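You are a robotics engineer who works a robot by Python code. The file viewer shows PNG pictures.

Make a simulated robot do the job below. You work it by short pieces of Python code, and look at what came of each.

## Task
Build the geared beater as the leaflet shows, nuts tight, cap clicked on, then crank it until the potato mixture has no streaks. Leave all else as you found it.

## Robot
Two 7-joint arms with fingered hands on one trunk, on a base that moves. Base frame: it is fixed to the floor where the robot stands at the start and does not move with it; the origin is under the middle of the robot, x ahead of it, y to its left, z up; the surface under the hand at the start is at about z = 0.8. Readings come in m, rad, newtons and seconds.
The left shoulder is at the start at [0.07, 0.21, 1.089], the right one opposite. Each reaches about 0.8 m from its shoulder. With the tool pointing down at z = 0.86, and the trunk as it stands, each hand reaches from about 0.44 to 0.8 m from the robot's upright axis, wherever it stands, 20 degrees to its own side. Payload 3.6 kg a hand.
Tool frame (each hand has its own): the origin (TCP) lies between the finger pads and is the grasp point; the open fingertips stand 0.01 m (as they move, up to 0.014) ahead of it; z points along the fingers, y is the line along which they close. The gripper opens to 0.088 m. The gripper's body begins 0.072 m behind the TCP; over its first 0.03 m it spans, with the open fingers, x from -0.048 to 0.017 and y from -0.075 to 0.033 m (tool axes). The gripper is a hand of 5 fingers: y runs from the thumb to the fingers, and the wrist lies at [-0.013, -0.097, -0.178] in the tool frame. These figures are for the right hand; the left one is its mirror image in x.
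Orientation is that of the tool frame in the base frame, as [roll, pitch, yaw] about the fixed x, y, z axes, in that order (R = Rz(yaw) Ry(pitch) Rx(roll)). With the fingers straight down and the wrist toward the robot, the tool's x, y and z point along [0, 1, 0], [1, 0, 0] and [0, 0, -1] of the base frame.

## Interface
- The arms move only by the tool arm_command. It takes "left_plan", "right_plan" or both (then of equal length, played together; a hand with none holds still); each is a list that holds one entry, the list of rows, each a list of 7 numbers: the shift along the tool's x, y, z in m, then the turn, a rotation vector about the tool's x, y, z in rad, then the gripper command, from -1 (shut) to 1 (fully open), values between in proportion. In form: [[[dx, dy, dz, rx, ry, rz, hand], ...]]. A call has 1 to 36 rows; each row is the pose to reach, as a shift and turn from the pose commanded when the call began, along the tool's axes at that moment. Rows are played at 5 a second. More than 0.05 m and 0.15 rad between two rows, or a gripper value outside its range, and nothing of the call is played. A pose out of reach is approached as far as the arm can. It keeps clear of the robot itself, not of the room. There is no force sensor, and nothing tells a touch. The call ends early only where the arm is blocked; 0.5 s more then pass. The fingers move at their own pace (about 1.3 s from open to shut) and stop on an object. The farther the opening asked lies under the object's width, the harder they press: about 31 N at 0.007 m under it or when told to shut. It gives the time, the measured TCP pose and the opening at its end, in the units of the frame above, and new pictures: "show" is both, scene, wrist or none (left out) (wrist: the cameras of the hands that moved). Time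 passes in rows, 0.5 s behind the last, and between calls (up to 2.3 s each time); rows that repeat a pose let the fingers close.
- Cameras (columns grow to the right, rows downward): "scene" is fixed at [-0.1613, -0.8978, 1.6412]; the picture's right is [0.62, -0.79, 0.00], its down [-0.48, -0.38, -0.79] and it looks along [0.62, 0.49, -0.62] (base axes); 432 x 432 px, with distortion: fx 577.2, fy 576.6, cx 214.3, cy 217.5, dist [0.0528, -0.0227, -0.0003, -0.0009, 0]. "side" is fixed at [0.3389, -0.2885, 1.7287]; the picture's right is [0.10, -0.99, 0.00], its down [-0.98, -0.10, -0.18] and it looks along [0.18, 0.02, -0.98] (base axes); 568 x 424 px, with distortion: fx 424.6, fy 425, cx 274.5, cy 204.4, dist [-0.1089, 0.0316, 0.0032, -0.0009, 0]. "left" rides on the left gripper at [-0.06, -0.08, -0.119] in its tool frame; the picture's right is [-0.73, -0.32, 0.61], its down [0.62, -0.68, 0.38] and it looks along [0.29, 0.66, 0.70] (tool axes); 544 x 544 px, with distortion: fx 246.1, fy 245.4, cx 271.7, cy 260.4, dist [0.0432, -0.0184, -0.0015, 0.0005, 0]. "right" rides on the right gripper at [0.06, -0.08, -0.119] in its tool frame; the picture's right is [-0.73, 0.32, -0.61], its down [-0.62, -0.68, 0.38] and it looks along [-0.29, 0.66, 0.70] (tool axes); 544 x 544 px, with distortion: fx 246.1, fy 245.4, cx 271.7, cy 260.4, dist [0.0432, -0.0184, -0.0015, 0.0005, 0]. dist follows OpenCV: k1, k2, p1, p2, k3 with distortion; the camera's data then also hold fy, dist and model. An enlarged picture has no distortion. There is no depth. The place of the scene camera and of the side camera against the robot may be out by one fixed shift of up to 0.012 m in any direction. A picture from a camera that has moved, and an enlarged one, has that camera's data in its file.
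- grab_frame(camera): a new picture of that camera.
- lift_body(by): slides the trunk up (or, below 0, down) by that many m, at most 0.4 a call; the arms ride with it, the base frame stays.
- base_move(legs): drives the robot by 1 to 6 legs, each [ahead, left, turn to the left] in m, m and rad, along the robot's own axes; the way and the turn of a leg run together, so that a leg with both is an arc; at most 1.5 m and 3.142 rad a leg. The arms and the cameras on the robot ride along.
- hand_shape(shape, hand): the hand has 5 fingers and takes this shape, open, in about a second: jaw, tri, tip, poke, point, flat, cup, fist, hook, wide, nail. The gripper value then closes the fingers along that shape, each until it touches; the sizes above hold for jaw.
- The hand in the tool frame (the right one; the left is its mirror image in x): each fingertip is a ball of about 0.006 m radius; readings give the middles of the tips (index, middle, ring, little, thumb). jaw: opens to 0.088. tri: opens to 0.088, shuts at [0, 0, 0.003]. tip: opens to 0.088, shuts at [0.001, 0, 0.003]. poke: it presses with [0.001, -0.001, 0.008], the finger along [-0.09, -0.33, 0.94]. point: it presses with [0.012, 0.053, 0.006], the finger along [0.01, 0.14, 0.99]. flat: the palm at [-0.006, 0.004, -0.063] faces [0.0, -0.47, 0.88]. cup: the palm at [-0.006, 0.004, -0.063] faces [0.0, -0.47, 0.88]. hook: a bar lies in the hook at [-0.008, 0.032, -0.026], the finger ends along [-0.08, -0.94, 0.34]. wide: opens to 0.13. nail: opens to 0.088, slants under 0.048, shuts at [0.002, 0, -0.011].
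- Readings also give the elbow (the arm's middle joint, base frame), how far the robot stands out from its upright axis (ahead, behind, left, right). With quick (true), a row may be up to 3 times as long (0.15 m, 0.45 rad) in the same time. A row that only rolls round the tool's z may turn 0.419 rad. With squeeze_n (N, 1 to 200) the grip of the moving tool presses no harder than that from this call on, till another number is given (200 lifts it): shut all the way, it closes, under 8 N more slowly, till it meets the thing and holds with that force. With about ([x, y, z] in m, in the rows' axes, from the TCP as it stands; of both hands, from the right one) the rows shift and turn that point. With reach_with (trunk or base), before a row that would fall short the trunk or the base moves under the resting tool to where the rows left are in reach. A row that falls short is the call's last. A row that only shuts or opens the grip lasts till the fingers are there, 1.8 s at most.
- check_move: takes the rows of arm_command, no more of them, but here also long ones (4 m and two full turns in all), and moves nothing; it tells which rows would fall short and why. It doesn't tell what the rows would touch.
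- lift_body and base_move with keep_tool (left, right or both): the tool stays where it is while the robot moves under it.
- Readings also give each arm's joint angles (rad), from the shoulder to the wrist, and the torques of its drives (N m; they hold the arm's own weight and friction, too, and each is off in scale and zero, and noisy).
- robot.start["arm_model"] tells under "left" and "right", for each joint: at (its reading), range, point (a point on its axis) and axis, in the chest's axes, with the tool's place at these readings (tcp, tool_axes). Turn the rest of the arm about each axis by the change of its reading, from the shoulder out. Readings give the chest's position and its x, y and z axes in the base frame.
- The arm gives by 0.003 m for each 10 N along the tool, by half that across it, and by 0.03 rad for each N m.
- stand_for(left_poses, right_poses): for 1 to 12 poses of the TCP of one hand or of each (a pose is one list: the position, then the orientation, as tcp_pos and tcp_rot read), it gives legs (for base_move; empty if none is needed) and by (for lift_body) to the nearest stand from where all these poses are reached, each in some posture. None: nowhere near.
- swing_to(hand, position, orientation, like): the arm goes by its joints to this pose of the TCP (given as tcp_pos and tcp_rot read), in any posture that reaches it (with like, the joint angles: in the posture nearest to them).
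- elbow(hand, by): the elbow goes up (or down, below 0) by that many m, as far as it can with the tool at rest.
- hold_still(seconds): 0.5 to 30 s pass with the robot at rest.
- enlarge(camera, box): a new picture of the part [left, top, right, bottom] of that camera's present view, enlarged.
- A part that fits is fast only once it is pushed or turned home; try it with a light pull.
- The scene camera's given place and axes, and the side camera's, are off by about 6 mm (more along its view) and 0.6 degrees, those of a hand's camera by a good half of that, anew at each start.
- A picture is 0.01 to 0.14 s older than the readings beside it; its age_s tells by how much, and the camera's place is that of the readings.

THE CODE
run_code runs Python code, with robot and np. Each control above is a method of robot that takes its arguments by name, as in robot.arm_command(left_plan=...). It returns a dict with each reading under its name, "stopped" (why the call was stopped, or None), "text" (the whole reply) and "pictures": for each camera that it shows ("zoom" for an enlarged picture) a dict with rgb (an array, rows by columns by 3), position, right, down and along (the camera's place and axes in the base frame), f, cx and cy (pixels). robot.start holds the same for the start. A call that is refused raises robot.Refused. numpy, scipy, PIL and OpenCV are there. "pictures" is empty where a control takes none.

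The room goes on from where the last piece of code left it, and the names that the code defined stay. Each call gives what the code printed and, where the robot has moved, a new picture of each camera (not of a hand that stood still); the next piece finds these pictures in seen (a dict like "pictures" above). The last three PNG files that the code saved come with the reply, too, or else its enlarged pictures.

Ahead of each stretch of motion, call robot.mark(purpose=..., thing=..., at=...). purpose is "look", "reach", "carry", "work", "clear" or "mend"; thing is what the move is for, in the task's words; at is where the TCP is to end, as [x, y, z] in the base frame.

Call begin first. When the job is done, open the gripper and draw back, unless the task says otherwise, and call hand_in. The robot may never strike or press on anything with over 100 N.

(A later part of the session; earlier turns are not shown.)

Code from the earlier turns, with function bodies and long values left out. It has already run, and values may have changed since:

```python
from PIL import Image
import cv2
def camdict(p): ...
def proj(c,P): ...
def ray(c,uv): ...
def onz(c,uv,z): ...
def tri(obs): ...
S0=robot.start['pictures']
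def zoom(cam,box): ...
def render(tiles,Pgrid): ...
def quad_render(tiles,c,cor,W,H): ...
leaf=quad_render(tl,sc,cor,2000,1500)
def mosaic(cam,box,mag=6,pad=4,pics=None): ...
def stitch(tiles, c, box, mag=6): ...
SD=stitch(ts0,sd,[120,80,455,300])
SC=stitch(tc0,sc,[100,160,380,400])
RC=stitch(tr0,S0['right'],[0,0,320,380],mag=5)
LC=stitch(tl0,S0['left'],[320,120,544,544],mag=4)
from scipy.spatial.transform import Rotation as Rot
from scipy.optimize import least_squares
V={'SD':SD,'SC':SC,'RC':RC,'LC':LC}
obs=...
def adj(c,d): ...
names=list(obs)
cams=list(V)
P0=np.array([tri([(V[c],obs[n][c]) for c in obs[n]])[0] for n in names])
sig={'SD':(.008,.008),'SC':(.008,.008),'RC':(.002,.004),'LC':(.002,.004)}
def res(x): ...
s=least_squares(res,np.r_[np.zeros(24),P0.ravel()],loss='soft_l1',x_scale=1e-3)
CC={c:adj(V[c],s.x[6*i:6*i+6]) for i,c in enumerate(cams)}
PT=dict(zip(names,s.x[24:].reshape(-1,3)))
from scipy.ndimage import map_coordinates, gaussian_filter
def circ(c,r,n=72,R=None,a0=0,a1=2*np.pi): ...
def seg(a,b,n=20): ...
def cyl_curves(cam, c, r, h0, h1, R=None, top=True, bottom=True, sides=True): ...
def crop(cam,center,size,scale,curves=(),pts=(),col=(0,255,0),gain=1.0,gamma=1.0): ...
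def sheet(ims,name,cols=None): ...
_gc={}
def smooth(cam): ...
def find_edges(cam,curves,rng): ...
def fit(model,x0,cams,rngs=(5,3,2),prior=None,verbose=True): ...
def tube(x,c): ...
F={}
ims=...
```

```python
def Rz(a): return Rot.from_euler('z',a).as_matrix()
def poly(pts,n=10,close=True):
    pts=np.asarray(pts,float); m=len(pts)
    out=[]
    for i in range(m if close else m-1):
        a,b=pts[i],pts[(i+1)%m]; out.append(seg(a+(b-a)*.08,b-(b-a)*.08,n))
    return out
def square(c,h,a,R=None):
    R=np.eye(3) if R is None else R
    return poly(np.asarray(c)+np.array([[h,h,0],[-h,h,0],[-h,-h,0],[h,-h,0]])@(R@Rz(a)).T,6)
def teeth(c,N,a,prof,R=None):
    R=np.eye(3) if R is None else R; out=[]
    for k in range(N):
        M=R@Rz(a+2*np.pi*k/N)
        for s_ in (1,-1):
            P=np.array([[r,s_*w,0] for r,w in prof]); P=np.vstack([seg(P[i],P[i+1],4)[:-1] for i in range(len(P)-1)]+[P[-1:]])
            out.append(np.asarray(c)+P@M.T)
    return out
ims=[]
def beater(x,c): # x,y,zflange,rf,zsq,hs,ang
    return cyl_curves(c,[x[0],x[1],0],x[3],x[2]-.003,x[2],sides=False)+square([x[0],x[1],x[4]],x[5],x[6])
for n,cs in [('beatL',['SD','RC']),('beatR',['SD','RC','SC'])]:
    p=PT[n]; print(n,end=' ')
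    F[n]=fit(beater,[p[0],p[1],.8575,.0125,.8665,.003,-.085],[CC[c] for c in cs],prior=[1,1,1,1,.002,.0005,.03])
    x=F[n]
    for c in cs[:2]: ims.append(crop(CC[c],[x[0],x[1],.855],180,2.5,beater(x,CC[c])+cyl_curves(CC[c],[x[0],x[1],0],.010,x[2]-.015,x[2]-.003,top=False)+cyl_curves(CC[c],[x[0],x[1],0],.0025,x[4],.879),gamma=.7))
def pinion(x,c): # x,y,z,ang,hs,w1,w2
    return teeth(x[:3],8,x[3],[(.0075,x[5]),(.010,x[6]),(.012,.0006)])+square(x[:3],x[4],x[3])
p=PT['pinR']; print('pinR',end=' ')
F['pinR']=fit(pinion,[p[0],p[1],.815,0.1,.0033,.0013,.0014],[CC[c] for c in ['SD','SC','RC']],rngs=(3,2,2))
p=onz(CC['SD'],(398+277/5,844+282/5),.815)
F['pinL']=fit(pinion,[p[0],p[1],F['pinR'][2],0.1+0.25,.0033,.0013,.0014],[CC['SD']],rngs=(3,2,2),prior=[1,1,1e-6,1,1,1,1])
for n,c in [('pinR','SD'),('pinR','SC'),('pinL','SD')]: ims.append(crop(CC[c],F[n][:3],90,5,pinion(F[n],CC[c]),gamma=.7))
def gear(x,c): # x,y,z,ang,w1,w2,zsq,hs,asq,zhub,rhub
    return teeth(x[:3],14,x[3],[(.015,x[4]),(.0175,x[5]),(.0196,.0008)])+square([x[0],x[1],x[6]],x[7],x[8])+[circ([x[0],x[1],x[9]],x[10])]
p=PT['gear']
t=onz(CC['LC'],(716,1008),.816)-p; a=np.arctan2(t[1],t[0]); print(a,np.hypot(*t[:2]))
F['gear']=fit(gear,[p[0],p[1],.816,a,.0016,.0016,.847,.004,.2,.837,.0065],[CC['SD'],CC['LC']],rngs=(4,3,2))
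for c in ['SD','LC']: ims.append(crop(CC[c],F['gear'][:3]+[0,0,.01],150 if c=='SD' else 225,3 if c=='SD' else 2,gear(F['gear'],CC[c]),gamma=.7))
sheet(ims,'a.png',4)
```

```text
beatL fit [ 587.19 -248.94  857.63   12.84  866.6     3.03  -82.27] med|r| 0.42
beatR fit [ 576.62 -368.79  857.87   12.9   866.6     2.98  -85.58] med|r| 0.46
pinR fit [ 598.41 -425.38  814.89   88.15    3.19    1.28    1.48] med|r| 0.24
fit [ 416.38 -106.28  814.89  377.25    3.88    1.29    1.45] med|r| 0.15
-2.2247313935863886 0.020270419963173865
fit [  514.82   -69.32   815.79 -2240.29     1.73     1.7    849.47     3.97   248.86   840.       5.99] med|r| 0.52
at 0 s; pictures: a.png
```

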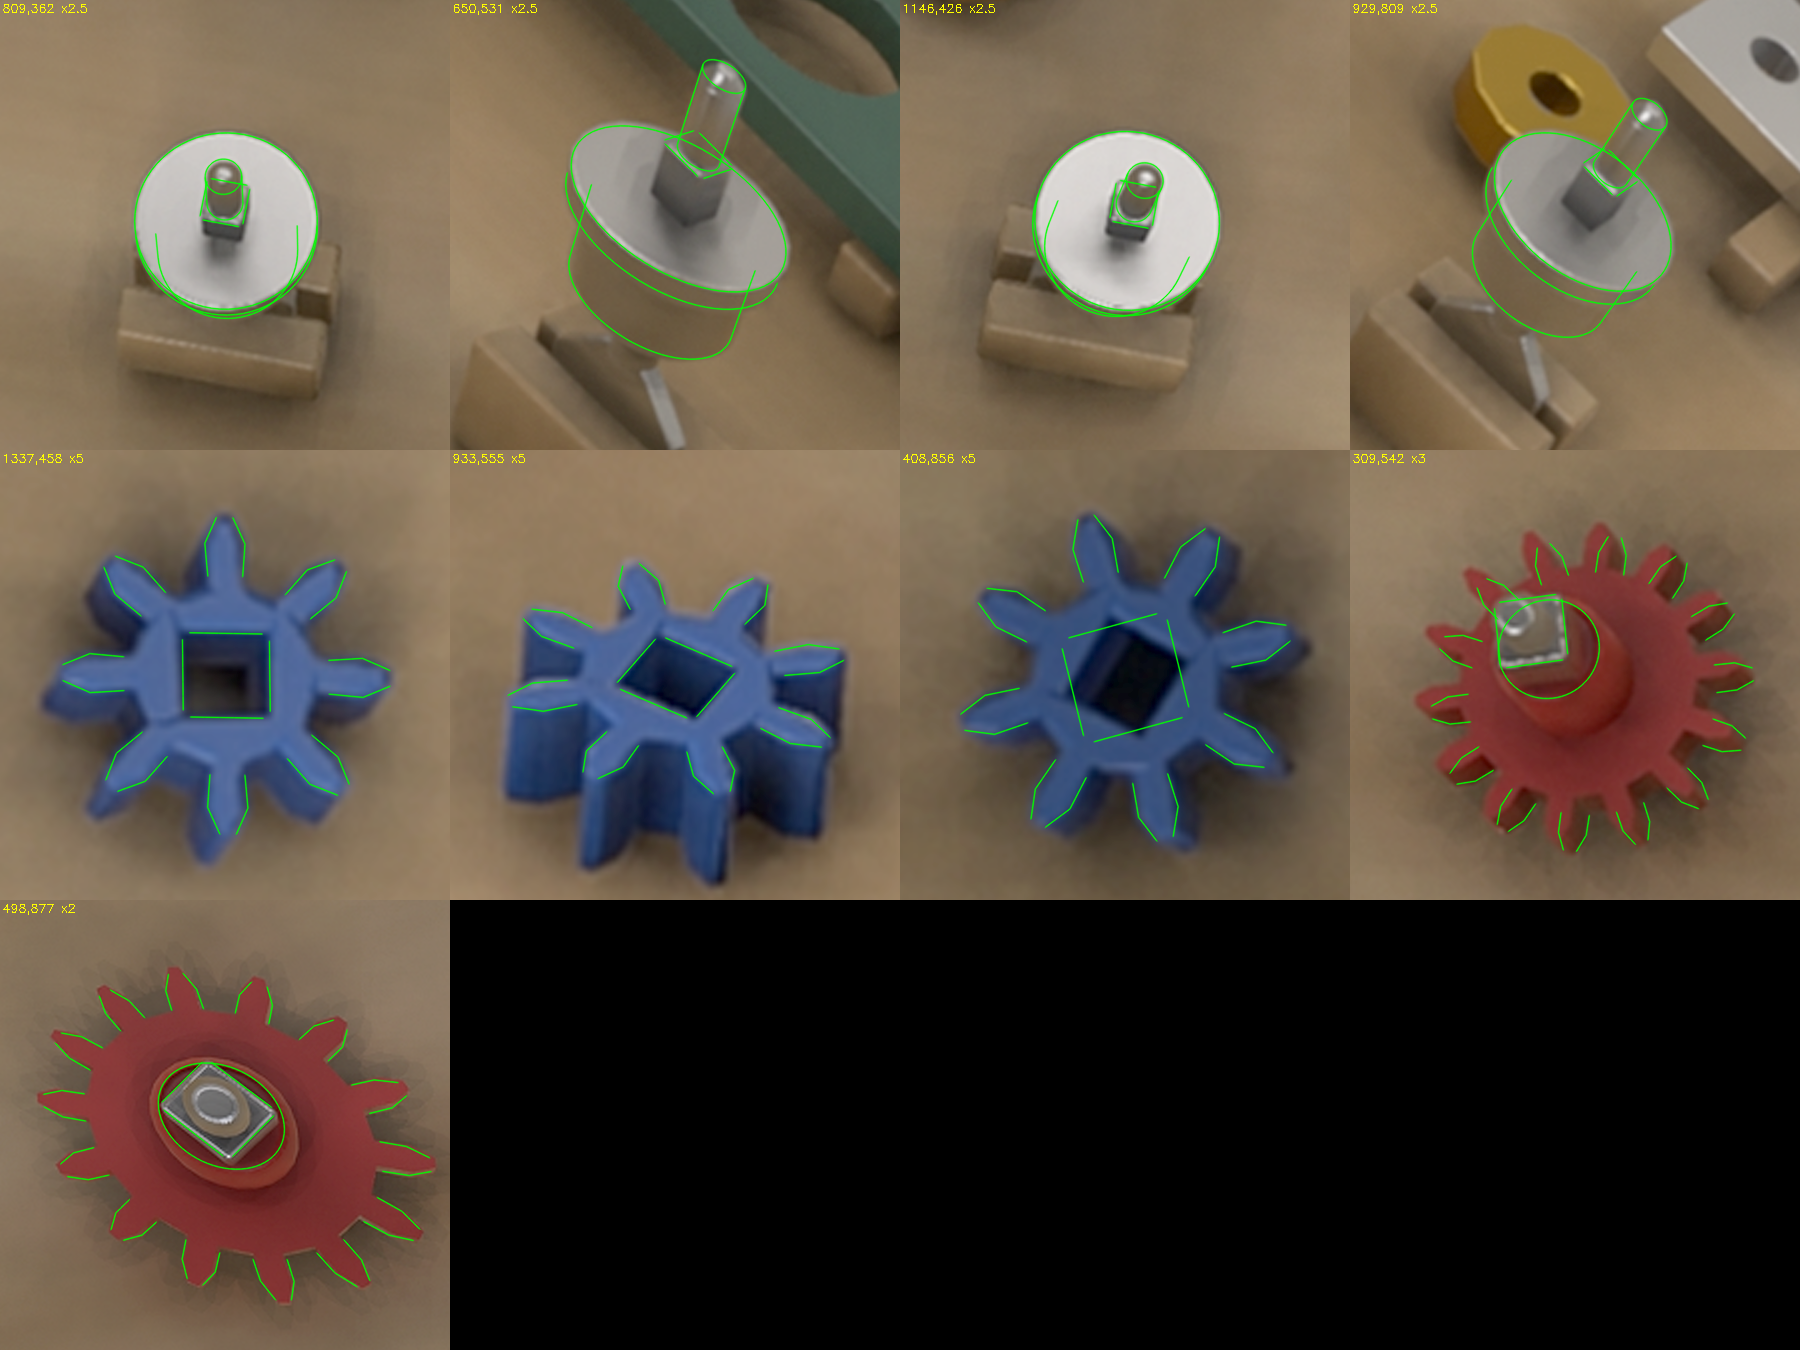

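```python
ims=[]
x=F['gear'].copy(); x[2]=.822; x[9]=.840; x[10]=.007
def gear(x,c): return teeth(x[:3],14,x[3],[(.015,x[4]),(.0175,x[5]),(.0196,.0008)])+square([x[0],x[1],x[6]],x[7],x[8])+cyl_curves(c,[x[0],x[1],0],x[10],x[2],x[9])
F['gear']=fit(gear,x,[CC['SD'],CC['LC']],rngs=(4,3,2))
for c in ['SD','LC']: ims.append(crop(CC[c],F['gear'][:3]+[0,0,.01],150 if c=='SD' else 225,3 if c=='SD' else 2,gear(F['gear'],CC[c]),gamma=.7))
x=F['pinL'].copy(); x[3]-=np.pi/4; x[4]=.0032
F['pinL']=fit(pinion,x,[CC['SD']],rngs=(3,2,2),prior=[1,1,1e-6,1,1,1,1])
def post(x,c): # x,y,ztop,rtop,r,zb
    return [circ([x[0],x[1],x[2]],x[3])]+cyl_curves(c,[x[0],x[1],0],x[4],x[5],x[2]-.002,top=False)
for n,cs in [('postR',['SD','SC','RC']),('postL',['SD','RC'])]:
    p=PT[n]; print(n,end=' ')
    F[n]=fit(post,[p[0],p[1],p[2],.003,.004,.818],[CC[c] for c in cs])
ims.append(crop(CC['SC'],F['postR'][:3]-[0,0,.055],300,1.5,post(F['postR'],CC['SC']),gamma=.7))
ims.append(crop(CC['RC'],F['postL'][:3]-[0,0,.055],450,1,post(F['postL'],CC['RC']),gamma=.7))
def crank(x,c): # x,y,ztop,r,hs,ang,L,zk,rk0,rk,zk1
    k=np.array([x[0]+x[6]*np.cos(x[5]),x[1]+x[6]*np.sin(x[5]),0])
    return cyl_curves(c,[x[0],x[1],0],x[3],.806,x[2],sides=False)+square(x[:3],x[4],x[5])+[circ(k+[0,0,x[7]],x[8])]+cyl_curves(c,k,x[9],x[10]-.012,x[10],bottom=False)
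p=PT['crankh'];d=PT['knob']-p
print('crank',end=' ');F['crank']=fit(crank,[p[0],p[1],.816,.011,.0043,np.arctan2(d[1],d[0]),.045,.8455,.0045,.0085,.841],[CC[c] for c in ['SD','SC','RC']],rngs=(3,2,2))
ims.append(crop(CC['SC'],(985,910),225,2,crank(F['crank'],CC['SC']),gamma=.7))
def gplate(x,c): # x,y,z,ang,hl,hw,d,rh,db,rb
    R=Rz(x[3]);o=x[:3]
    return poly(o+np.array([[x[5],x[4],0],[-x[5],x[4],0],[-x[5],-x[4],0],[x[5],-x[4],0]])@R.T,30)+[circ(o+R@[0,s_*x[6],0],x[7]) for s_ in(1,-1)]+[circ(o+R@[0,s_*x[8],0],x[9]) for s_ in(1,-1)]
p=(PT['GhL']+PT['GhR'])/2
print('green',end=' ');F['green']=fit(gplate,[*p,-.0885,.096,.021,.082,.0044,.0275,.0137],[CC[c] for c in ['SD','RC','LC']],rngs=(3,2,2))
def wplate(x,c): return gplate(x,c)+[circ(x[:3],x[10])]
print('grey',end=' ');F['grey']=fit(wplate,[*PT['W3'],-.0885,.096,.016,.082,.0044,.0275,.003,.0074],[CC[c] for c in ['SD','RC','SC']],rngs=(3,2,2))
ims.append(crop(CC['SC'],F['grey'][:3],450,1,wplate(F['grey'],CC['SC']),gamma=.7))
p=onz(CC['SD'],(619.5,695.5),.818); print('bushL',end=' ')
F['bushL']=fit(tube,[p[0],p[1],.818,.814,.0165,.0105],[CC['SD'],CC['RC']])
def cap(x,c): return cyl_curves(c,[x[0],x[1],0],x[3],.806,x[2])
p=onz(CC['SD'],(140,901),.813); print('cap',end=' ')
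F['cap']=fit(cap,[p[0],p[1],.819,.009],[CC['SD'],CC['LC']],rngs=(6,4,2))
ims.append(crop(CC['SD'],F['cap'][:3],90,5,cap(F['cap'],CC['SD']),gamma=.7))
ims.append(crop(CC['LC'],F['cap'][:3],150,3,cap(F['cap'],CC['LC']),gamma=.7))
sheet(ims,'a.png',4)
# bowl
def bowl(x,c): return [circ(x[:3],x[3])]
print(tri([(CC['SD'],(968,893)),(CC['SC'],(370,615)),(CC['RC'],(483,949))]))
print(tri([(CC['SD'],(978,958)),(CC['SC'],(338,658)),(CC['RC'],(436,1008))]))
print('base corner',tri([(CC['SD'],(1245,1125)),(CC['SC'],(477,940)),(CC['RC'],(630,1416))]))
```

```text
fit [  514.56   -69.24   823.59 -2239.39     1.51     1.47   850.01     4.1    209.68   839.02     7.01] med|r| 0.22
fit [ 416.38 -106.28  814.89 -408.04    3.21    1.29    1.45] med|r| 0.14
postR fit [ 435.14 -378.77  926.85    3.      3.99  820.1 ] med|r| 0.36
postL fit [ 449.66 -214.66  926.55    3.01    3.97  817.24] med|r| 0.29
crank fit [ 456.88 -500.99  814.55   10.68    4.26 -617.5    45.23  846.14    4.55    8.78  842.12] med|r| 0.36
green fit [ 681.67 -186.89  823.53  -88.45   96.11   20.97   82.2     4.57   27.59   13.78] med|r| 0.38
grey fit [ 666.6  -447.13  822.93  -87.5    96.01   15.11   82.02    4.44   27.51    2.84    7.36] med|r| 0.19
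bushL fit [ 497.12 -156.15  817.22  813.26   16.54   10.52] med|r| 0.14
cap fit [404.45   7.27 818.2    8.76] med|r| 0.64
(array([ 0.4354, -0.2893,  0.8474]), array([0.0001, 0.0001, 0.0002]))
(array([ 0.4135, -0.2952,  0.8474]), array([0.0001, 0.    , 0.    ]))
base corner (array([ 0.3678, -0.3936,  0.8184]), array([0.0009, 0.0008, 0.0015]))
at 0 s; pictures: a.png
```

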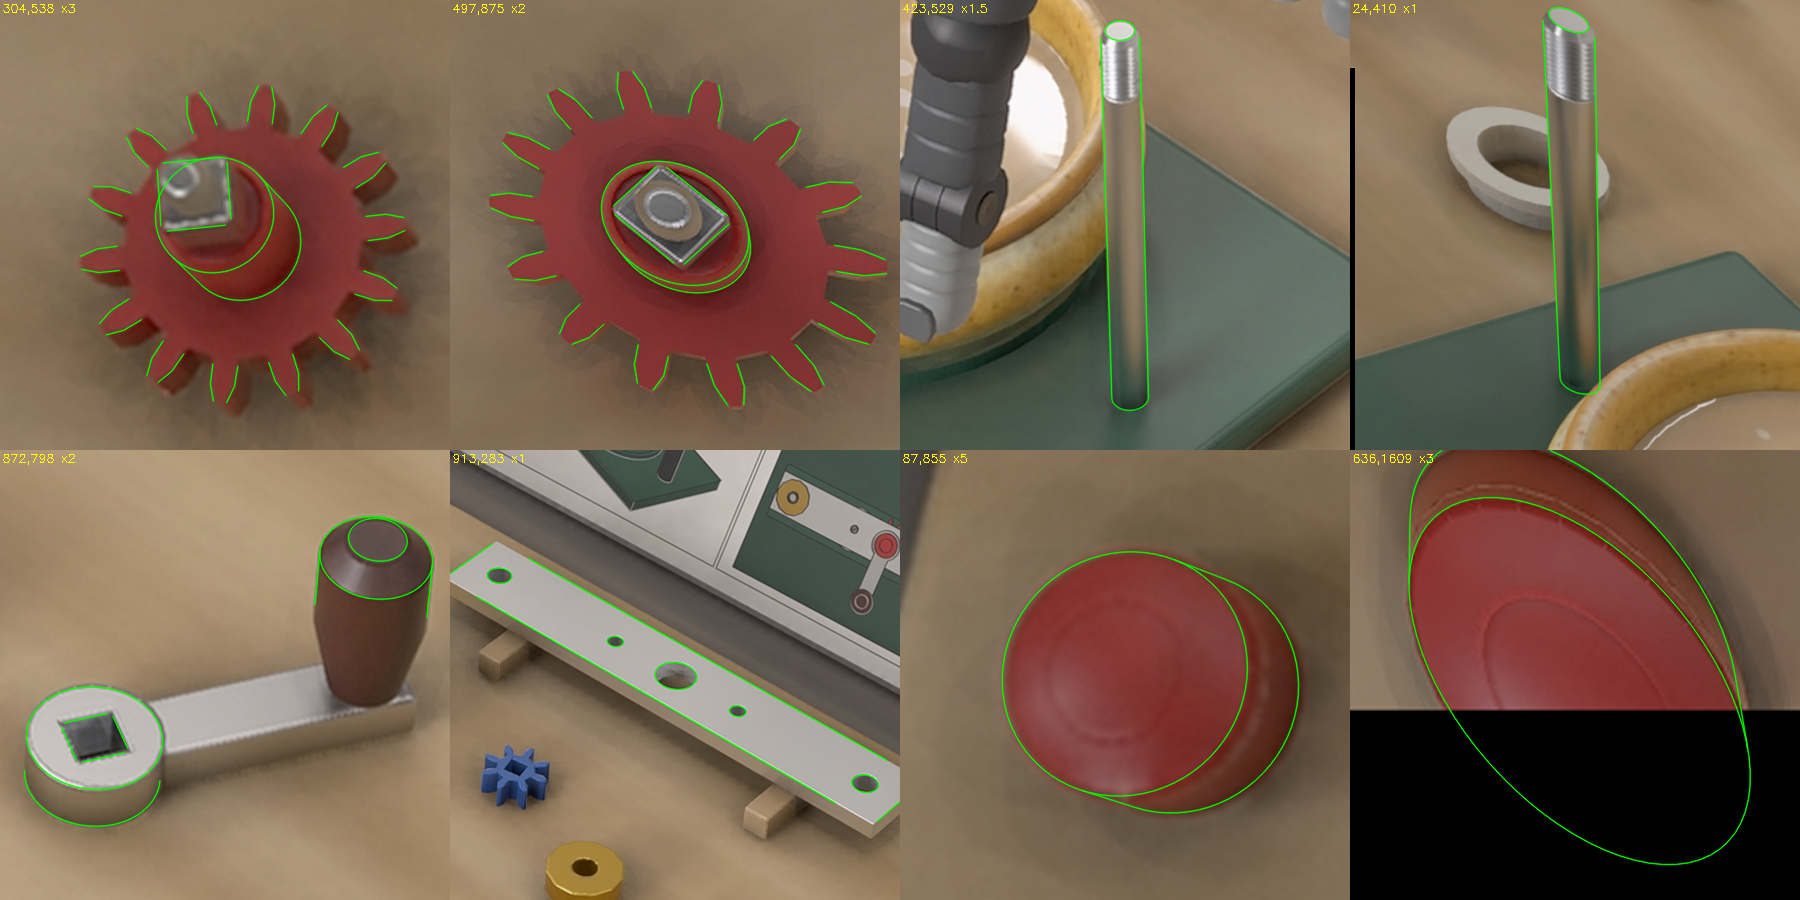

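```python
def T_(p,R):
    T=np.eye(4);T[:3,:3]=R;T[:3,3]=p;return T
def Tread(r,h): return T_(r[h+'_tcp_pos'],Rot.from_euler('xyz',r[h+'_tcp_rot']).as_matrix())
RD=np.array([[0,1,0],[1,0,0],[0,0,-1.]]).T
def Rdown(yaw,pitch=0): return Rz(np.radians(yaw))@Rot.from_euler('y',-np.radians(pitch)).as_matrix()@RD
def pose(p,yaw=0,pitch=0): return T_(p,Rdown(yaw,pitch))
def camT(c):
    M=np.stack([c['right'],c['down'],c['along']],1); u,s,vt=np.linalg.svd(M); return T_(c['position'],u@vt)
def row(T0,T,g):
    D=np.linalg.inv(T0)@T
    return [*map(float,D[:3,3]),*map(float,Rot.from_matrix(D[:3,:3]).as_rotvec()),float(g)]
TC={h:T_(robot.start[h+'_tcp_pos'],RD) for h in('left','right')}
for h in TC: print(h,np.linalg.inv(Tread(robot.start,h))@camT(S0[h]))
def chk(h,Ts):
    r=robot.check_move(**{h+'_plan':[[row(TC[h],T,1) for T in Ts]]}); return r['text']
for h,p,y in [('right',(.563,-.579,.855),-30),('right',(.563,-.579,.855),0),('right',(.435,-.379,.87),0),('right',(.435,-.379,.98),0),('right',(.682,-.187,.82),-5),('right',(.442,-.297,.93),-5),('right',(.666,-.447,.82),-5),('right',(.39,-.532,.82),-20),('right',(.45,-.215,.92),0),
  ('left',(.61,-.04,.855),-20),('left',(.45,-.215,.98),-30),('left',(.45,-.215,.87),-30),('left',(.445,-.27,.89),-5),('left',(.445,-.27,.89),-30),('left',(.404,.007,.815),-30),('left',(.416,-.106,.815),-30),('left',(.587,-.249,.857),-30)]:
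    print(h,p,y,chk(h,[pose(np.array(p)+[0,0,.06],y),pose(p,y)]))
```

```text
left [[-0.7283  0.6207  0.2906 -0.0586]
 [-0.3203 -0.6831  0.6564 -0.0795]
 [ 0.6059  0.3849  0.6962 -0.12  ]
 [ 0.      0.      0.      1.    ]]
right [[-0.7259 -0.6227 -0.2921  0.0603]
 [ 0.3214 -0.6826  0.6563 -0.08  ]
 [-0.6081  0.3825  0.6957 -0.1203]
 [ 0.      0.      0.      1.    ]]
right (0.563, -0.579, 0.855) -30 every row is in reach
right fingertips at the last pose, as now bent (base frame): [[0.607, -0.597, 0.854], [0.601, -0.61, 0.853], [0.594, -0.622, 0.856], [0.586, -0.633, 0.872], [0.519, -0.552, 0.856]]
right (0.563, -0.579, 0.855) 0 every row is in reach
right fingertips at the last pose, as now bent (base frame): [[0.611, -0.572, 0.854], [0.612, -0.586, 0.853], [0.612, -0.6, 0.856], [0.611, -0.613, 0.872], [0.512, -0.577, 0.855]]
right (0.435, -0.379, 0.87) 0 every row is in reach
right fingertips at the last pose, as now bent (base frame): [[0.483, -0.372, 0.87], [0.484, -0.386, 0.869], [0.484, -0.4, 0.872], [0.482, -0.413, 0.888], [0.384, -0.378, 0.871]]
right (0.435, -0.379, 0.98) 0 every row is in reach
right fingertips at the last pose, as now bent (base frame): [[0.483, -0.373, 0.98], [0.484, -0.387, 0.979], [0.484, -0.401, 0.982], [0.482, -0.414, 0.998], [0.384, -0.378, 0.981]]
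right (0.682, -0.187, 0.82) -5 every row is in reach
right fingertips at the last pose, as now bent (base frame): [[0.73, -0.184, 0.82], [0.73, -0.198, 0.819], [0.729, -0.212, 0.822], [0.726, -0.225, 0.838], [0.631, -0.181, 0.821]]
right (0.442, -0.297, 0.93) -5 every row is in reach
right fingertips at the last pose, as now bent (base frame): [[0.49, -0.295, 0.93], [0.49, -0.309, 0.929], [0.489, -0.323, 0.932], [0.486, -0.336, 0.948], [0.391, -0.291, 0.931]]
right (0.666, -0.447, 0.82) -5 every row is in reach
right fingertips at the last pose, as now bent (base frame): [[0.715, -0.444, 0.82], [0.714, -0.458, 0.819], [0.713, -0.472, 0.822], [0.71, -0.485, 0.838], [0.616, -0.441, 0.821]]
right (0.39, -0.532, 0.82) -20 every row is in reach
right fingertips at the last pose, as now bent (base frame): [[0.437, -0.542, 0.82], [0.433, -0.556, 0.819], [0.429, -0.569, 0.821], [0.422, -0.581, 0.837], [0.342, -0.513, 0.821]]
right (0.45, -0.215, 0.92) 0 every row is in reach
right fingertips at the last pose, as now bent (base frame): [[0.498, -0.209, 0.92], [0.499, -0.223, 0.919], [0.499, -0.237, 0.922], [0.497, -0.25, 0.938], [0.399, -0.214, 0.921]]
left (0.61, -0.04, 0.855) -20 every row is in reach
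left fingertips at the last pose, as now bent (base frame): [[0.654, -0.061, 0.853], [0.659, -0.048, 0.852], [0.664, -0.035, 0.855], [0.667, -0.022, 0.871], [0.562, -0.022, 0.854]]
left (0.45, -0.215, 0.98) -30 every row is in reach
left fingertips at the last pose, as now bent (base frame): [[0.49, -0.243, 0.978], [0.497, -0.231, 0.977], [0.504, -0.219, 0.98], [0.509, -0.207, 0.996], [0.406, -0.189, 0.979]]
left (0.45, -0.215, 0.87) -30 every row is in reach
left fingertips at the last pose, as now bent (base frame): [[0.489, -0.243, 0.868], [0.497, -0.231, 0.867], [0.504, -0.219, 0.87], [0.509, -0.207, 0.886], [0.406, -0.189, 0.869]]
left (0.445, -0.27, 0.89) -5 left hand would fall short: row 1, 2 (row 1: joint 2, 6 at its end (1 is at the shoulder); short by 0.031 m and 0.017 rad; no clear posture reaches the last pose from here; it does with the base -0.071 m ahead and -0.071 to the left; it does with the tool turned by [-0.192, -0.175, 0.0] rad about the base axes; with reach_with the robot looks for a place from which the rows are in reach)
left fingertips at the last pose, as now bent (base frame): [[0.493, -0.279, 0.888], [0.495, -0.265, 0.887], [0.496, -0.251, 0.89], [0.496, -0.238, 0.906], [0.395, -0.265, 0.889]]
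left (0.445, -0.27, 0.89) -30 every row is in reach
left fingertips at the last pose, as now bent (base frame): [[0.485, -0.298, 0.888], [0.492, -0.286, 0.887], [0.499, -0.274, 0.89], [0.504, -0.262, 0.906], [0.401, -0.244, 0.889]]
left (0.404, 0.007, 0.815) -30 every row is in reach
left fingertips at the last pose, as now bent (base frame): [[0.443, -0.021, 0.814], [0.451, -0.009, 0.813], [0.458, 0.003, 0.816], [0.463, 0.015, 0.832], [0.36, 0.033, 0.815]]
left (0.416, -0.106, 0.815) -30 every row is in reach
left fingertips at the last pose, as now bent (base frame): [[0.455, -0.134, 0.813], [0.463, -0.122, 0.812], [0.47, -0.11, 0.815], [0.475, -0.098, 0.831], [0.372, -0.08, 0.815]]
left (0.587, -0.249, 0.857) -30 left hand would fall short: row 1, 2 (row 1: joint 2 at its end (1 is at the shoulder); short by 0.017 m and 0.035 rad; no clear posture reaches the last pose from here; it does with the base 0.1 m ahead and 0.0 to the left; it does with the tool turned by [-0.122, -0.227, 0.0] rad about the base axes; with reach_with the robot looks for a place from which the rows are in reach)
left fingertips at the last pose, as now bent (base frame): [[0.627, -0.277, 0.855], [0.634, -0.265, 0.854], [0.641, -0.253, 0.857], [0.646, -0.241, 0.873], [0.543, -0.223, 0.856]]
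at 0 s; pictures: scene, side
```

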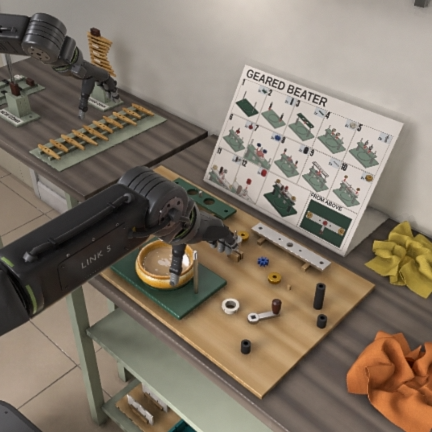

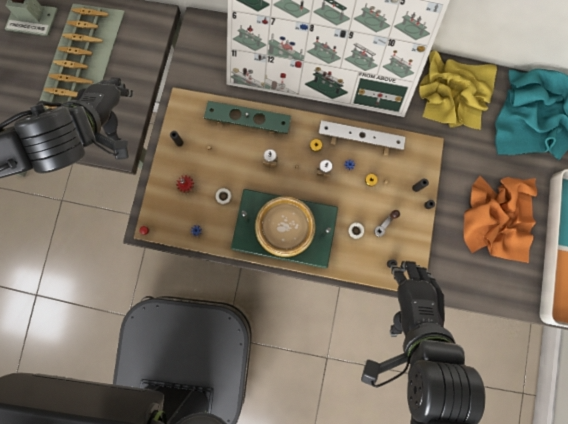

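```python
AM=robot.start['arm_model']
def fk(h,q,full=False):
    m=AM[h]; T=np.eye(4); pts=[]
    for i in range(7):
        a=np.array(m['axis'][i]);a/=np.linalg.norm(a);p=np.array(m['point'][i])
        R=Rot.from_rotvec(a*(q[i]-m['at'][i])).as_matrix()
        pts.append((T@np.r_[p,1])[:3]); T=T@T_(p-R@p,R)
    M=np.array(m['tool_axes']).T;u,s_,vt=np.linalg.svd(M)
    T=T@T_(m['tcp'],u@vt)
    return (T,np.array(pts)) if full else T
CH=np.array([0.002,-0.001,1.0875])
def ik(h,T,q0,dz=0,w=0.002):
    rg=np.array(AM[h]['range']); mid=rg.mean(1); hr=(rg[:,1]-rg[:,0])/2
    def f(q):
        A=fk(h,q); return np.r_[A[:3,3]+CH+[0,0,dz]-T[:3,3],0.2*Rot.from_matrix(A[:3,:3]@T[:3,:3].T).as_rotvec(),w*((q-mid)/hr)**3]
    s=least_squares(f,np.clip(q0,rg[:,0]+1e-3,rg[:,1]-1e-3),bounds=(rg[:,0],rg[:,1]))
    return s.x,np.linalg.norm(s.fun[:6])
LOG=[]
robot.mark(purpose='reach',thing='long spacer (right)',at=[0.563,-0.579,0.852])
r=robot.hand_shape(shape='tri',hand='right')
print(r['text'])
LAST=r
def shot(cam,P,size_m=None,mag=6,n=(1,1),base=None):
    # sharp picture(s) about a 3D point
    b=base if base is not None else robot.grab_frame(camera=cam)['pictures'][cam]
    H,W=b['rgb'].shape[:2]; uv=proj(b,P) if len(P)==3 else np.array(P)
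    sw=int(np.ceil(W/mag)); sh=int(np.ceil(H/mag)); pad=5
    tw=n[0]*(sw-2*pad)+2*pad; th=n[1]*(sh-2*pad)+2*pad
    x0=int(np.clip(uv[0]-tw/2,0,W-tw)); y0=int(np.clip(uv[1]-th/2,0,H-th))
    tiles=[zoom(cam,[x0+i*(sw-2*pad),y0+j*(sh-2*pad),x0+i*(sw-2*pad)+sw,y0+j*(sh-2*pad)+sh]) for j in range(n[1]) for i in range(n[0])]
    if len(tiles)==1: return tiles[0]
    t=tiles[0]; f=t['f']
    ux0=min(-k['cx']/k['f'] for k in tiles); uy0=min(-k['cy']/k['f'] for k in tiles)
    ux1=max((k['rgb'].shape[1]-k['cx'])/k['f'] for k in tiles); uy1=max((k['rgb'].shape[0]-k['cy'])/k['f'] for k in tiles)
    v=dict(position=t['position'],right=t['right'],down=t['down'],along=t['along'],f=f,cx=-ux0*f,cy=-uy0*f)
    g=np.stack(np.meshgrid(np.arange(int((ux1-ux0)*f)),np.arange(int((uy1-uy0)*f))),-1).astype(float)
    M=np.linalg.inv(np.stack([v['right'],v['down'],v['along']]))
    Pg=v['position']+np.concatenate([(g[...,:1]-v['cx'])/f,(g[...,1:]-v['cy'])/f,np.ones_like(g[...,:1])],-1)@M.T
    v['rgb']=render(tiles,Pg); return v
DSD=s.x[:6].copy() if len(s.x)>100 else None
print(DSD)
DSC=s.x[6:12].copy(); DRC=s.x[12:18].copy(); DLC=s.x[18:24].copy()
Tr=Tread(r,'right'); tips=np.array(r['right_fingertips'])@Tr[:3,:3].T+Tr[:3,3]
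a=adj(shot('scene',Tr[:3,3]+[0,0,.02],n=(2,2)),DSC); b=adj(shot('side',Tr[:3,3],n=(1,2)),DSD); c=adj(shot('right',Tr[:3,3],mag=3,n=(2,2)),DRC)
def balls(cam,tips,r=.006):
    out=[]
    for t in tips:
        d=t-cam['position'];d/=np.linalg.norm(d);u=np.cross(d,[0,0,1.]);u/=np.linalg.norm(u)
        out.append(circ(t,r,36,np.stack([u,np.cross(d,u),d],1)))
    return out
def full(cam,curves=(),scale=1,**k):
    H,W=cam['rgb'].shape[:2]; return crop(cam,(W/2,H/2),(W,H),scale,curves,**k)
sheet([full(k,balls(k,tips),gamma=.7) for k in (a,b)],'a.png'); sheet([full(c,balls(c,tips),gamma=.7)],'b.png')
```

```text
t: 0.9
left_tcp_pos: [0.5679, -0.0009, 1.0481]
left_tcp_rot: [-3.14, -0.003, 1.573]
left_width: 0.0876
left_shape: jaw
left_fingertips: [[-0.0054, 0.0491, 0.002], [0.0091, 0.0499, 0.0035], [0.0233, 0.0499, 0.0004], [0.0355, 0.0485, -0.0162], [0.0002, -0.0507, 0.0008]]
left_joint angles: [1.963, 0.316, -1.651, 1.557, 1.33, -1.412, 1.271]
left_joint torques: [14.05, 0.71, 6.56, -1.73, -0.41, 0.12, -0.03]
left_elbow: [0.3472, 0.2776, 1.2032]
right_tcp_pos: [0.3177, -0.4816, 1.0468]
right_tcp_rot: [-3.141, -0.004, 1.574]
right_width: 0.0863
right_shape: tri
right_fingertips: [[0.0074, 0.048, 0.0022], [-0.0069, 0.0504, 0.0027], [-0.0208, -0.007, -0.0416], [-0.0311, -0.007, -0.0475], [-0.0001, -0.05, 0.0011]]
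right_joint angles: [0.948, 2.295, -0.833, 2.101, 2.07, -0.923, -0.056]
right_joint torques: [-0.88, 6.11, 5.38, -2.56, 0.04, 0.54, 0.04]
right_elbow: [-0.0676, -0.4517, 1.2151]
trunk travel left (down, up): [-0.625, 0.315]
robot x, y, heading: [0.0023, 0.0025, -0.007]
stands out: [0.632, 0.267, 0.339, 0.548]
chest position: [0.0018, -0.0011, 1.0875]
chest axes: [[1.0, 0.0, -0.0018], [0.0, 1.0, 0.0014], [0.0018, -0.0014, 1.0]]
[-0.0027 -0.0023 -0.0063  0.0045  0.0103  0.0034]
at 1 s; pictures: scene, side, a.png, b.png
```

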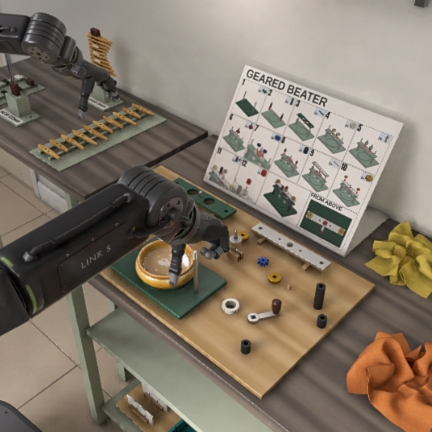

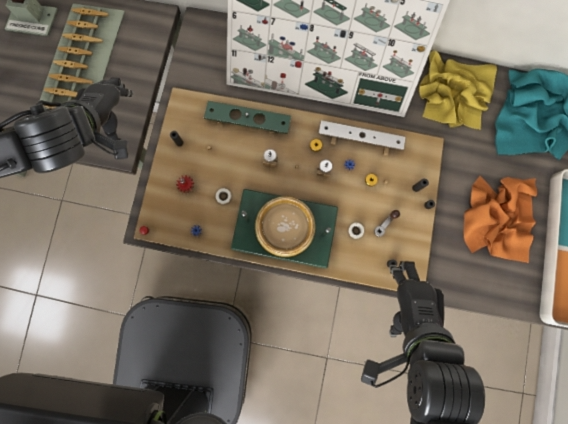

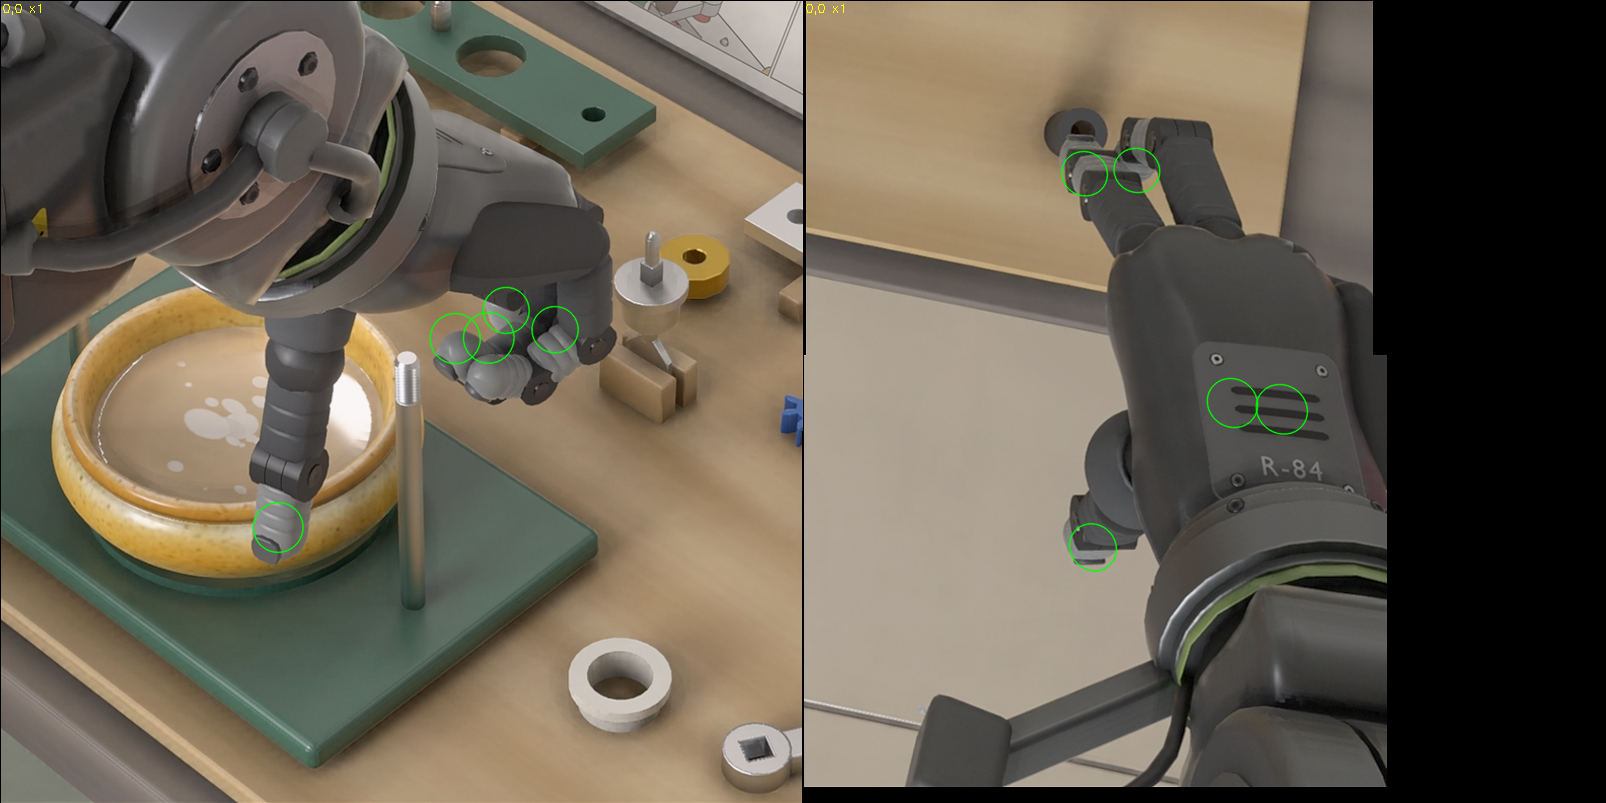

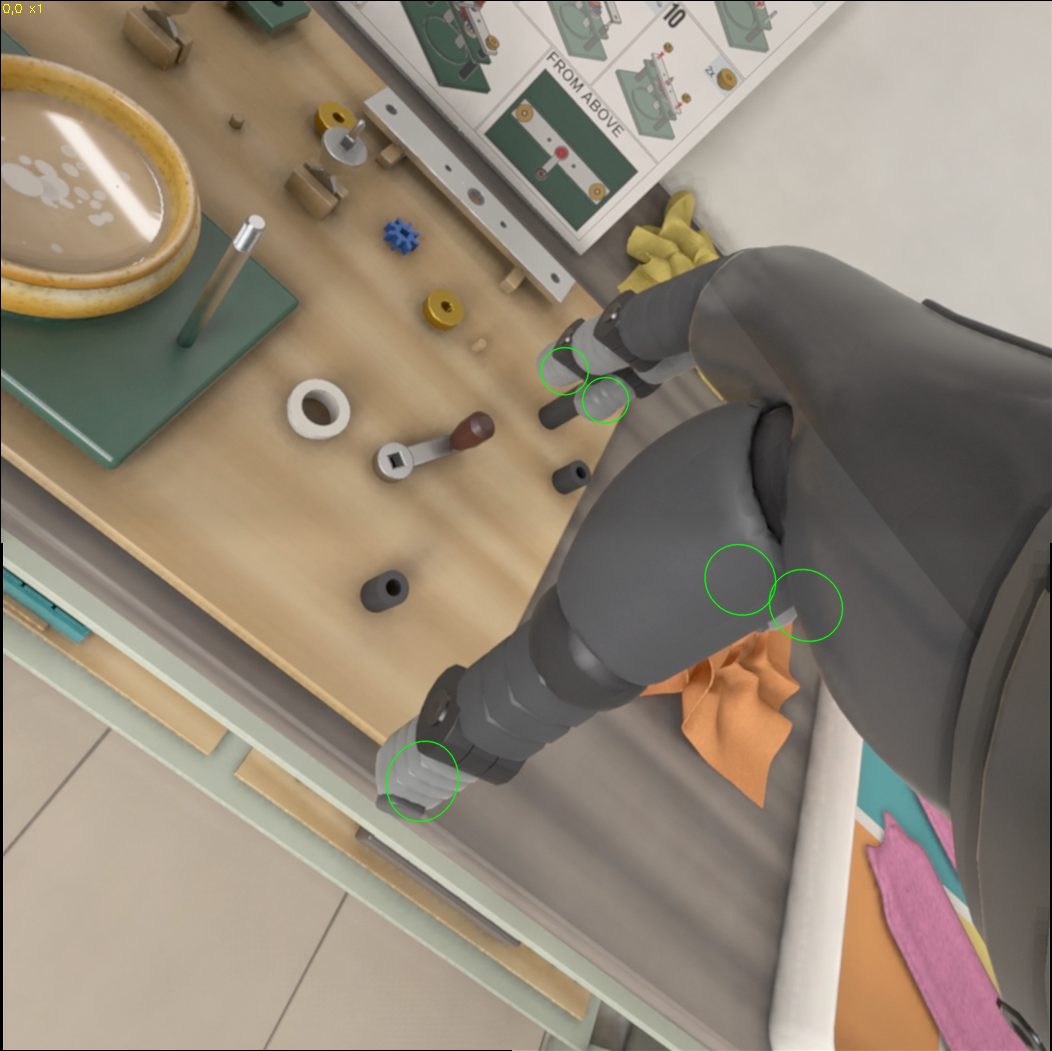

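```python
from scipy.spatial.transform import Slerp
from scipy.interpolate import PchipInterpolator
def G(w): return float(np.clip(w/0.044-1,-1,1))
GC={'left':1.0,'right':1.0}
def smooth_path(T0,Ts,g0,gs,v=0.042,w=0.13,nmin=2,blend=0.03,ease=True):
    # polyline through poses with rounded corners, eased ends
    Tl=[T0]+list(Ts); gl=[g0]+list(gs)
    P=np.array([T[:3,3] for T in Tl]); rv=[np.zeros(3)]
    yaw=[0.]
    X=[]
    R0=T0[:3,:3]
    for i,T in enumerate(Tl):
        r=Rot.from_matrix(T[:3,:3]@R0.T).as_rotvec()
        if i and np.linalg.norm(r)>1e-6:
            alt=r-2*np.pi*r/np.linalg.norm(r)
            if np.linalg.norm(alt-X[-1][3:6])<np.linalg.norm(r-X[-1][3:6]): r=alt
        X.append(np.r_[P[i],r,gl[i]])
    X=np.array(X)
    D=[X[0]]
    for i in range(1,len(X)-1):
        la=np.linalg.norm(X[i,:3]-X[i-1,:3]);lb=np.linalg.norm(X[i+1,:3]-X[i,:3])
        a=X[i]+(X[i-1]-X[i])*min(.5,blend/max(la,1e-6)); b=X[i]+(X[i+1]-X[i])*min(.5,blend/max(lb,1e-6))
        for t in np.linspace(0,1,12): D.append((1-t)**2*a+2*t*(1-t)*X[i]+t*t*b)
    D.append(X[-1]); D=np.array(D); dd=np.diff(D,axis=0)
    ds=np.maximum(np.maximum(np.linalg.norm(dd[:,:3],axis=1)/v,np.linalg.norm(dd[:,3:6],axis=1)/w),1e-9)
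    S=np.r_[0,np.cumsum(ds)]; L=S[-1]
    n=max(nmin,int(np.ceil(L)))
    while True:
        k=np.arange(n); wt=np.minimum(1,np.minimum((k+.8)/2.2,(n-k-.35)/2.6)) if ease else np.ones(n)
        if L*wt.max()/wt.sum()<=1.0: break
        n+=1
    u=np.cumsum(wt)/wt.sum()*L
    Y=np.stack([np.interp(u,S,D[:,j]) for j in range(7)],1)
    return [(T_(y[:3],Rot.from_rotvec(y[3:6]).as_matrix()@R0),y[6]) for y in Y]
def play(paths,quiet=False,**kw):
    global LAST
    n=max(len(p) for p in paths.values())
    for h in paths: paths[h]=list(paths[h])+[paths[h][-1]]*(n-len(paths[h]))
    for i in range(0,n,36):
        args={h+'_plan':[[row(TC[h],T,g) for T,g in p[i:i+36]]] for h,p in paths.items()}
        r=robot.arm_command(**args,**kw); LAST=r
        for h,p in paths.items(): TC[h],GC[h]=p[i:i+36][-1]
        for h in paths:
            Tr=Tread(r,h)
            if not quiet: print(h,'t',r['t'],'cmd',TC[h][:3,3]*1000,'read-cmd mm',np.round((Tr[:3,3]-TC[h][:3,3])*1000,1),'mrad',np.round(Rot.from_matrix(Tr[:3,:3]@TC[h][:3,:3].T).as_rotvec()*1000,0),'w',r[h+'_width'])
        if r['stopped'] or 'short' in r['text']:
            print('!!!',r['stopped'],r['text']); return r
    return r
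def path(h,Ts,gs=None,**k):
    if isinstance(Ts,np.ndarray) and Ts.ndim==2: Ts=[Ts]
    if gs is None: gs=[GC[h]]*len(Ts)
    if np.isscalar(gs): gs=[gs]*len(Ts)
    return smooth_path(TC[h],Ts,GC[h],gs,**k)
def okpath(h,p):
    t=robot.check_move(**{h+'_plan':[[row(TC[h],T,g) for T,g in p[:36]]]})['text']
    if 'every row is in reach' not in t: print(t); return False
    return True
def go(h,Ts,gs=None,squeeze=None,check=True,**k):
    p=path(h,Ts,gs,**k)
    if check: assert okpath(h,p)
    return play({h:p},**({'squeeze_n':squeeze} if squeeze else {}))
VIEWS=[dict(h='right',cam=RC,Tc=TC['right'].copy(),Tr=Tread(robot.start,'right')),dict(h='left',cam=LC,Tc=TC['left'].copy(),Tr=Tread(robot.start,'left'))]
x=F['longR']
robot.mark(purpose='reach',thing='long spacer (right)',at=[x[0],x[1],0.857])
r=go('right',[pose([x[0]-.02,x[1]+.008,.94],-35),pose([x[0],x[1],.888],-35)],G(.040),blend=.05)
print(r['right_fingertips'],r['right_joint angles'])
```

```text
right t 4.2 cmd [ 563.1645 -578.7237  888.    ] read-cmd mm [-0.9  0.8  1.7] mrad [2. 1. 1.] w 0.0401
[[0.0064, 0.0257, 0.0034], [-0.0069, 0.0255, 0.0031], [-0.0212, -0.0054, -0.0459], [-0.0298, -0.0068, -0.0516], [0.0001, -0.0261, 0.0012]] [-0.833, 2.086, 0.305, 1.276, 1.609, -0.621, 0.822]
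at 4 s; pictures: scene, right, side
```

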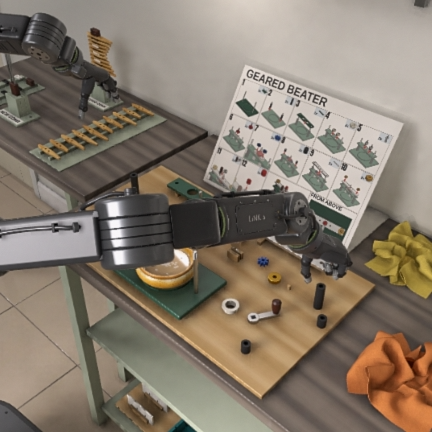

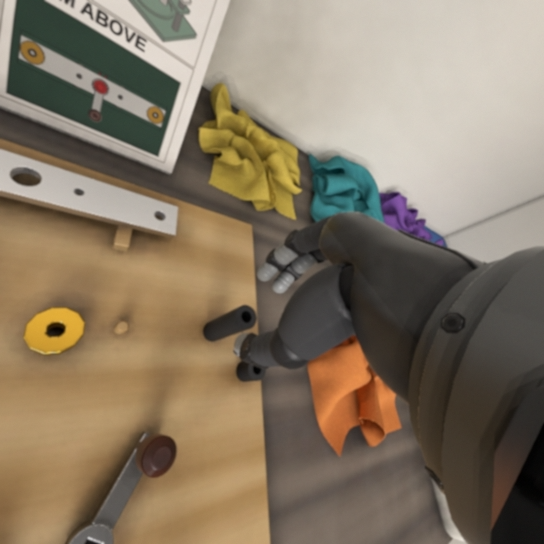

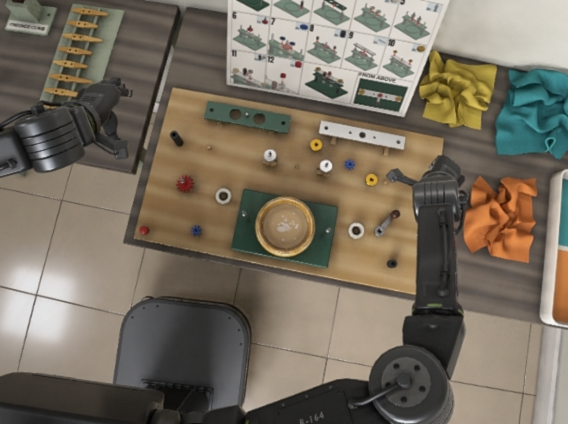

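```python
MODEL={'longR':tube,'longL':tube,'short1':tube,'short2':tube,'bushR':tube,'bushL':tube,'beatL':beater,'beatR':beater,'pinR':pinion,'pinL':pinion,'gear':gear,'postR':post,'postL':post,'crank':crank,'green':gplate,'grey':wplate,'cap':cap}
def world_curves(cam,names,FF=None):
    FF=F if FF is None else FF
    out=[]
    for n in names: out+=MODEL[n](FF[n],cam)
    return out
def inview(cam,curves,m=8):
    H,W=cam['rgb'].shape[:2]; out=[]
    for cu in curves:
        q=proj(cam,cu); ok=(q[:,0]>m)&(q[:,0]<W-m)&(q[:,1]>m)&(q[:,1]<H-m)&((cu-cam['position'])@cam['along']>0.02)
        if ok.all(): out.append(cu)
        elif ok.sum()>3:
            idx=np.where(ok)[0]
            for g in np.split(idx,np.where(np.diff(idx)>1)[0]+1):
                if len(g)>3: out.append(cu[g])
    return out
def localize(cam,curvefn,d0=None,rngs=(14,8,4,2.5,2),prior=(.003,.01),verbose=True):
    d=np.zeros(6) if d0 is None else np.array(d0,float); dp=d.copy()
    for rng in rngs:
        c=adj(cam,d); cur=inview(c,curvefn(c)); Q,N,Wt=find_edges(c,cur,rng); P=np.vstack(cur)
        def f(d): return np.r_[((proj(adj(cam,d),P)-Q)*N).sum(1)*Wt,(d-dp)[:3]/prior[0],(d-dp)[3:]/prior[1]]
        s_=least_squares(f,d,loss='cauchy',f_scale=max(0.5,rng/5),x_scale=1e-3); d=s_.x
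    if verbose: print('loc',np.round(d*1000,2),'med',round(float(np.median(np.abs(s_.fun[:-6][Wt>.3]))),2),'n',int((Wt>.3).sum()))
    return adj(cam,d),d
cam=shot('right',(150,340),mag=3,n=(2,3))
c2,d=localize(cam,lambda c:world_curves(c,['longR','grey','crank']),DRC)
VIEWS.append(dict(h='right',cam=cam,Tc=TC['right'].copy(),Tr=Tread(LAST,'right'),W=camT(c2)))
VIEWS[0]['W']=camT(CC['RC']);VIEWS[1]['W']=camT(CC['LC'])
for v in VIEWS: print(v['h'],(np.linalg.inv(v['Tr'])@camT(v['cam']))[:3].round(4).tolist(),(np.linalg.inv(v['Tc'])@camT(v['cam']))[:3,3])
Tr=Tread(LAST,'right'); tips=np.array(LAST['right_fingertips'])[[0,1,4]]@Tr[:3,:3].T+Tr[:3,3]
a=adj(shot('scene',Tr[:3,3]),DSC)
sheet([full(c2,inview(c2,world_curves(c2,['longR','grey','crank','short1'])+balls(c2,tips)),gamma=.7,scale=.8),full(a,balls(a,tips),gamma=.7,scale=2)],'a.png')
```

```text
loc [-0.23  3.79  2.89  1.14 -3.94  2.86] med 0.25 n 726
right [[-0.7259, -0.6227, -0.2921, 0.0603], [0.3214, -0.6826, 0.6563, -0.08], [-0.6081, 0.3825, 0.6957, -0.1203]] [ 0.0596 -0.0801 -0.1206]
left [[-0.7283, 0.6207, 0.2906, -0.0586], [-0.3203, -0.6831, 0.6564, -0.0795], [0.6059, 0.3849, 0.6962, -0.12]] [-0.059  -0.0793 -0.12  ]
right [[-0.7255, -0.6239, -0.2905, 0.0602], [0.3236, -0.6817, 0.6562, -0.0806], [-0.6074, 0.3821, 0.6965, -0.1208]] [ 0.0602 -0.0816 -0.1227]
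at 4 s; pictures: a.png
```

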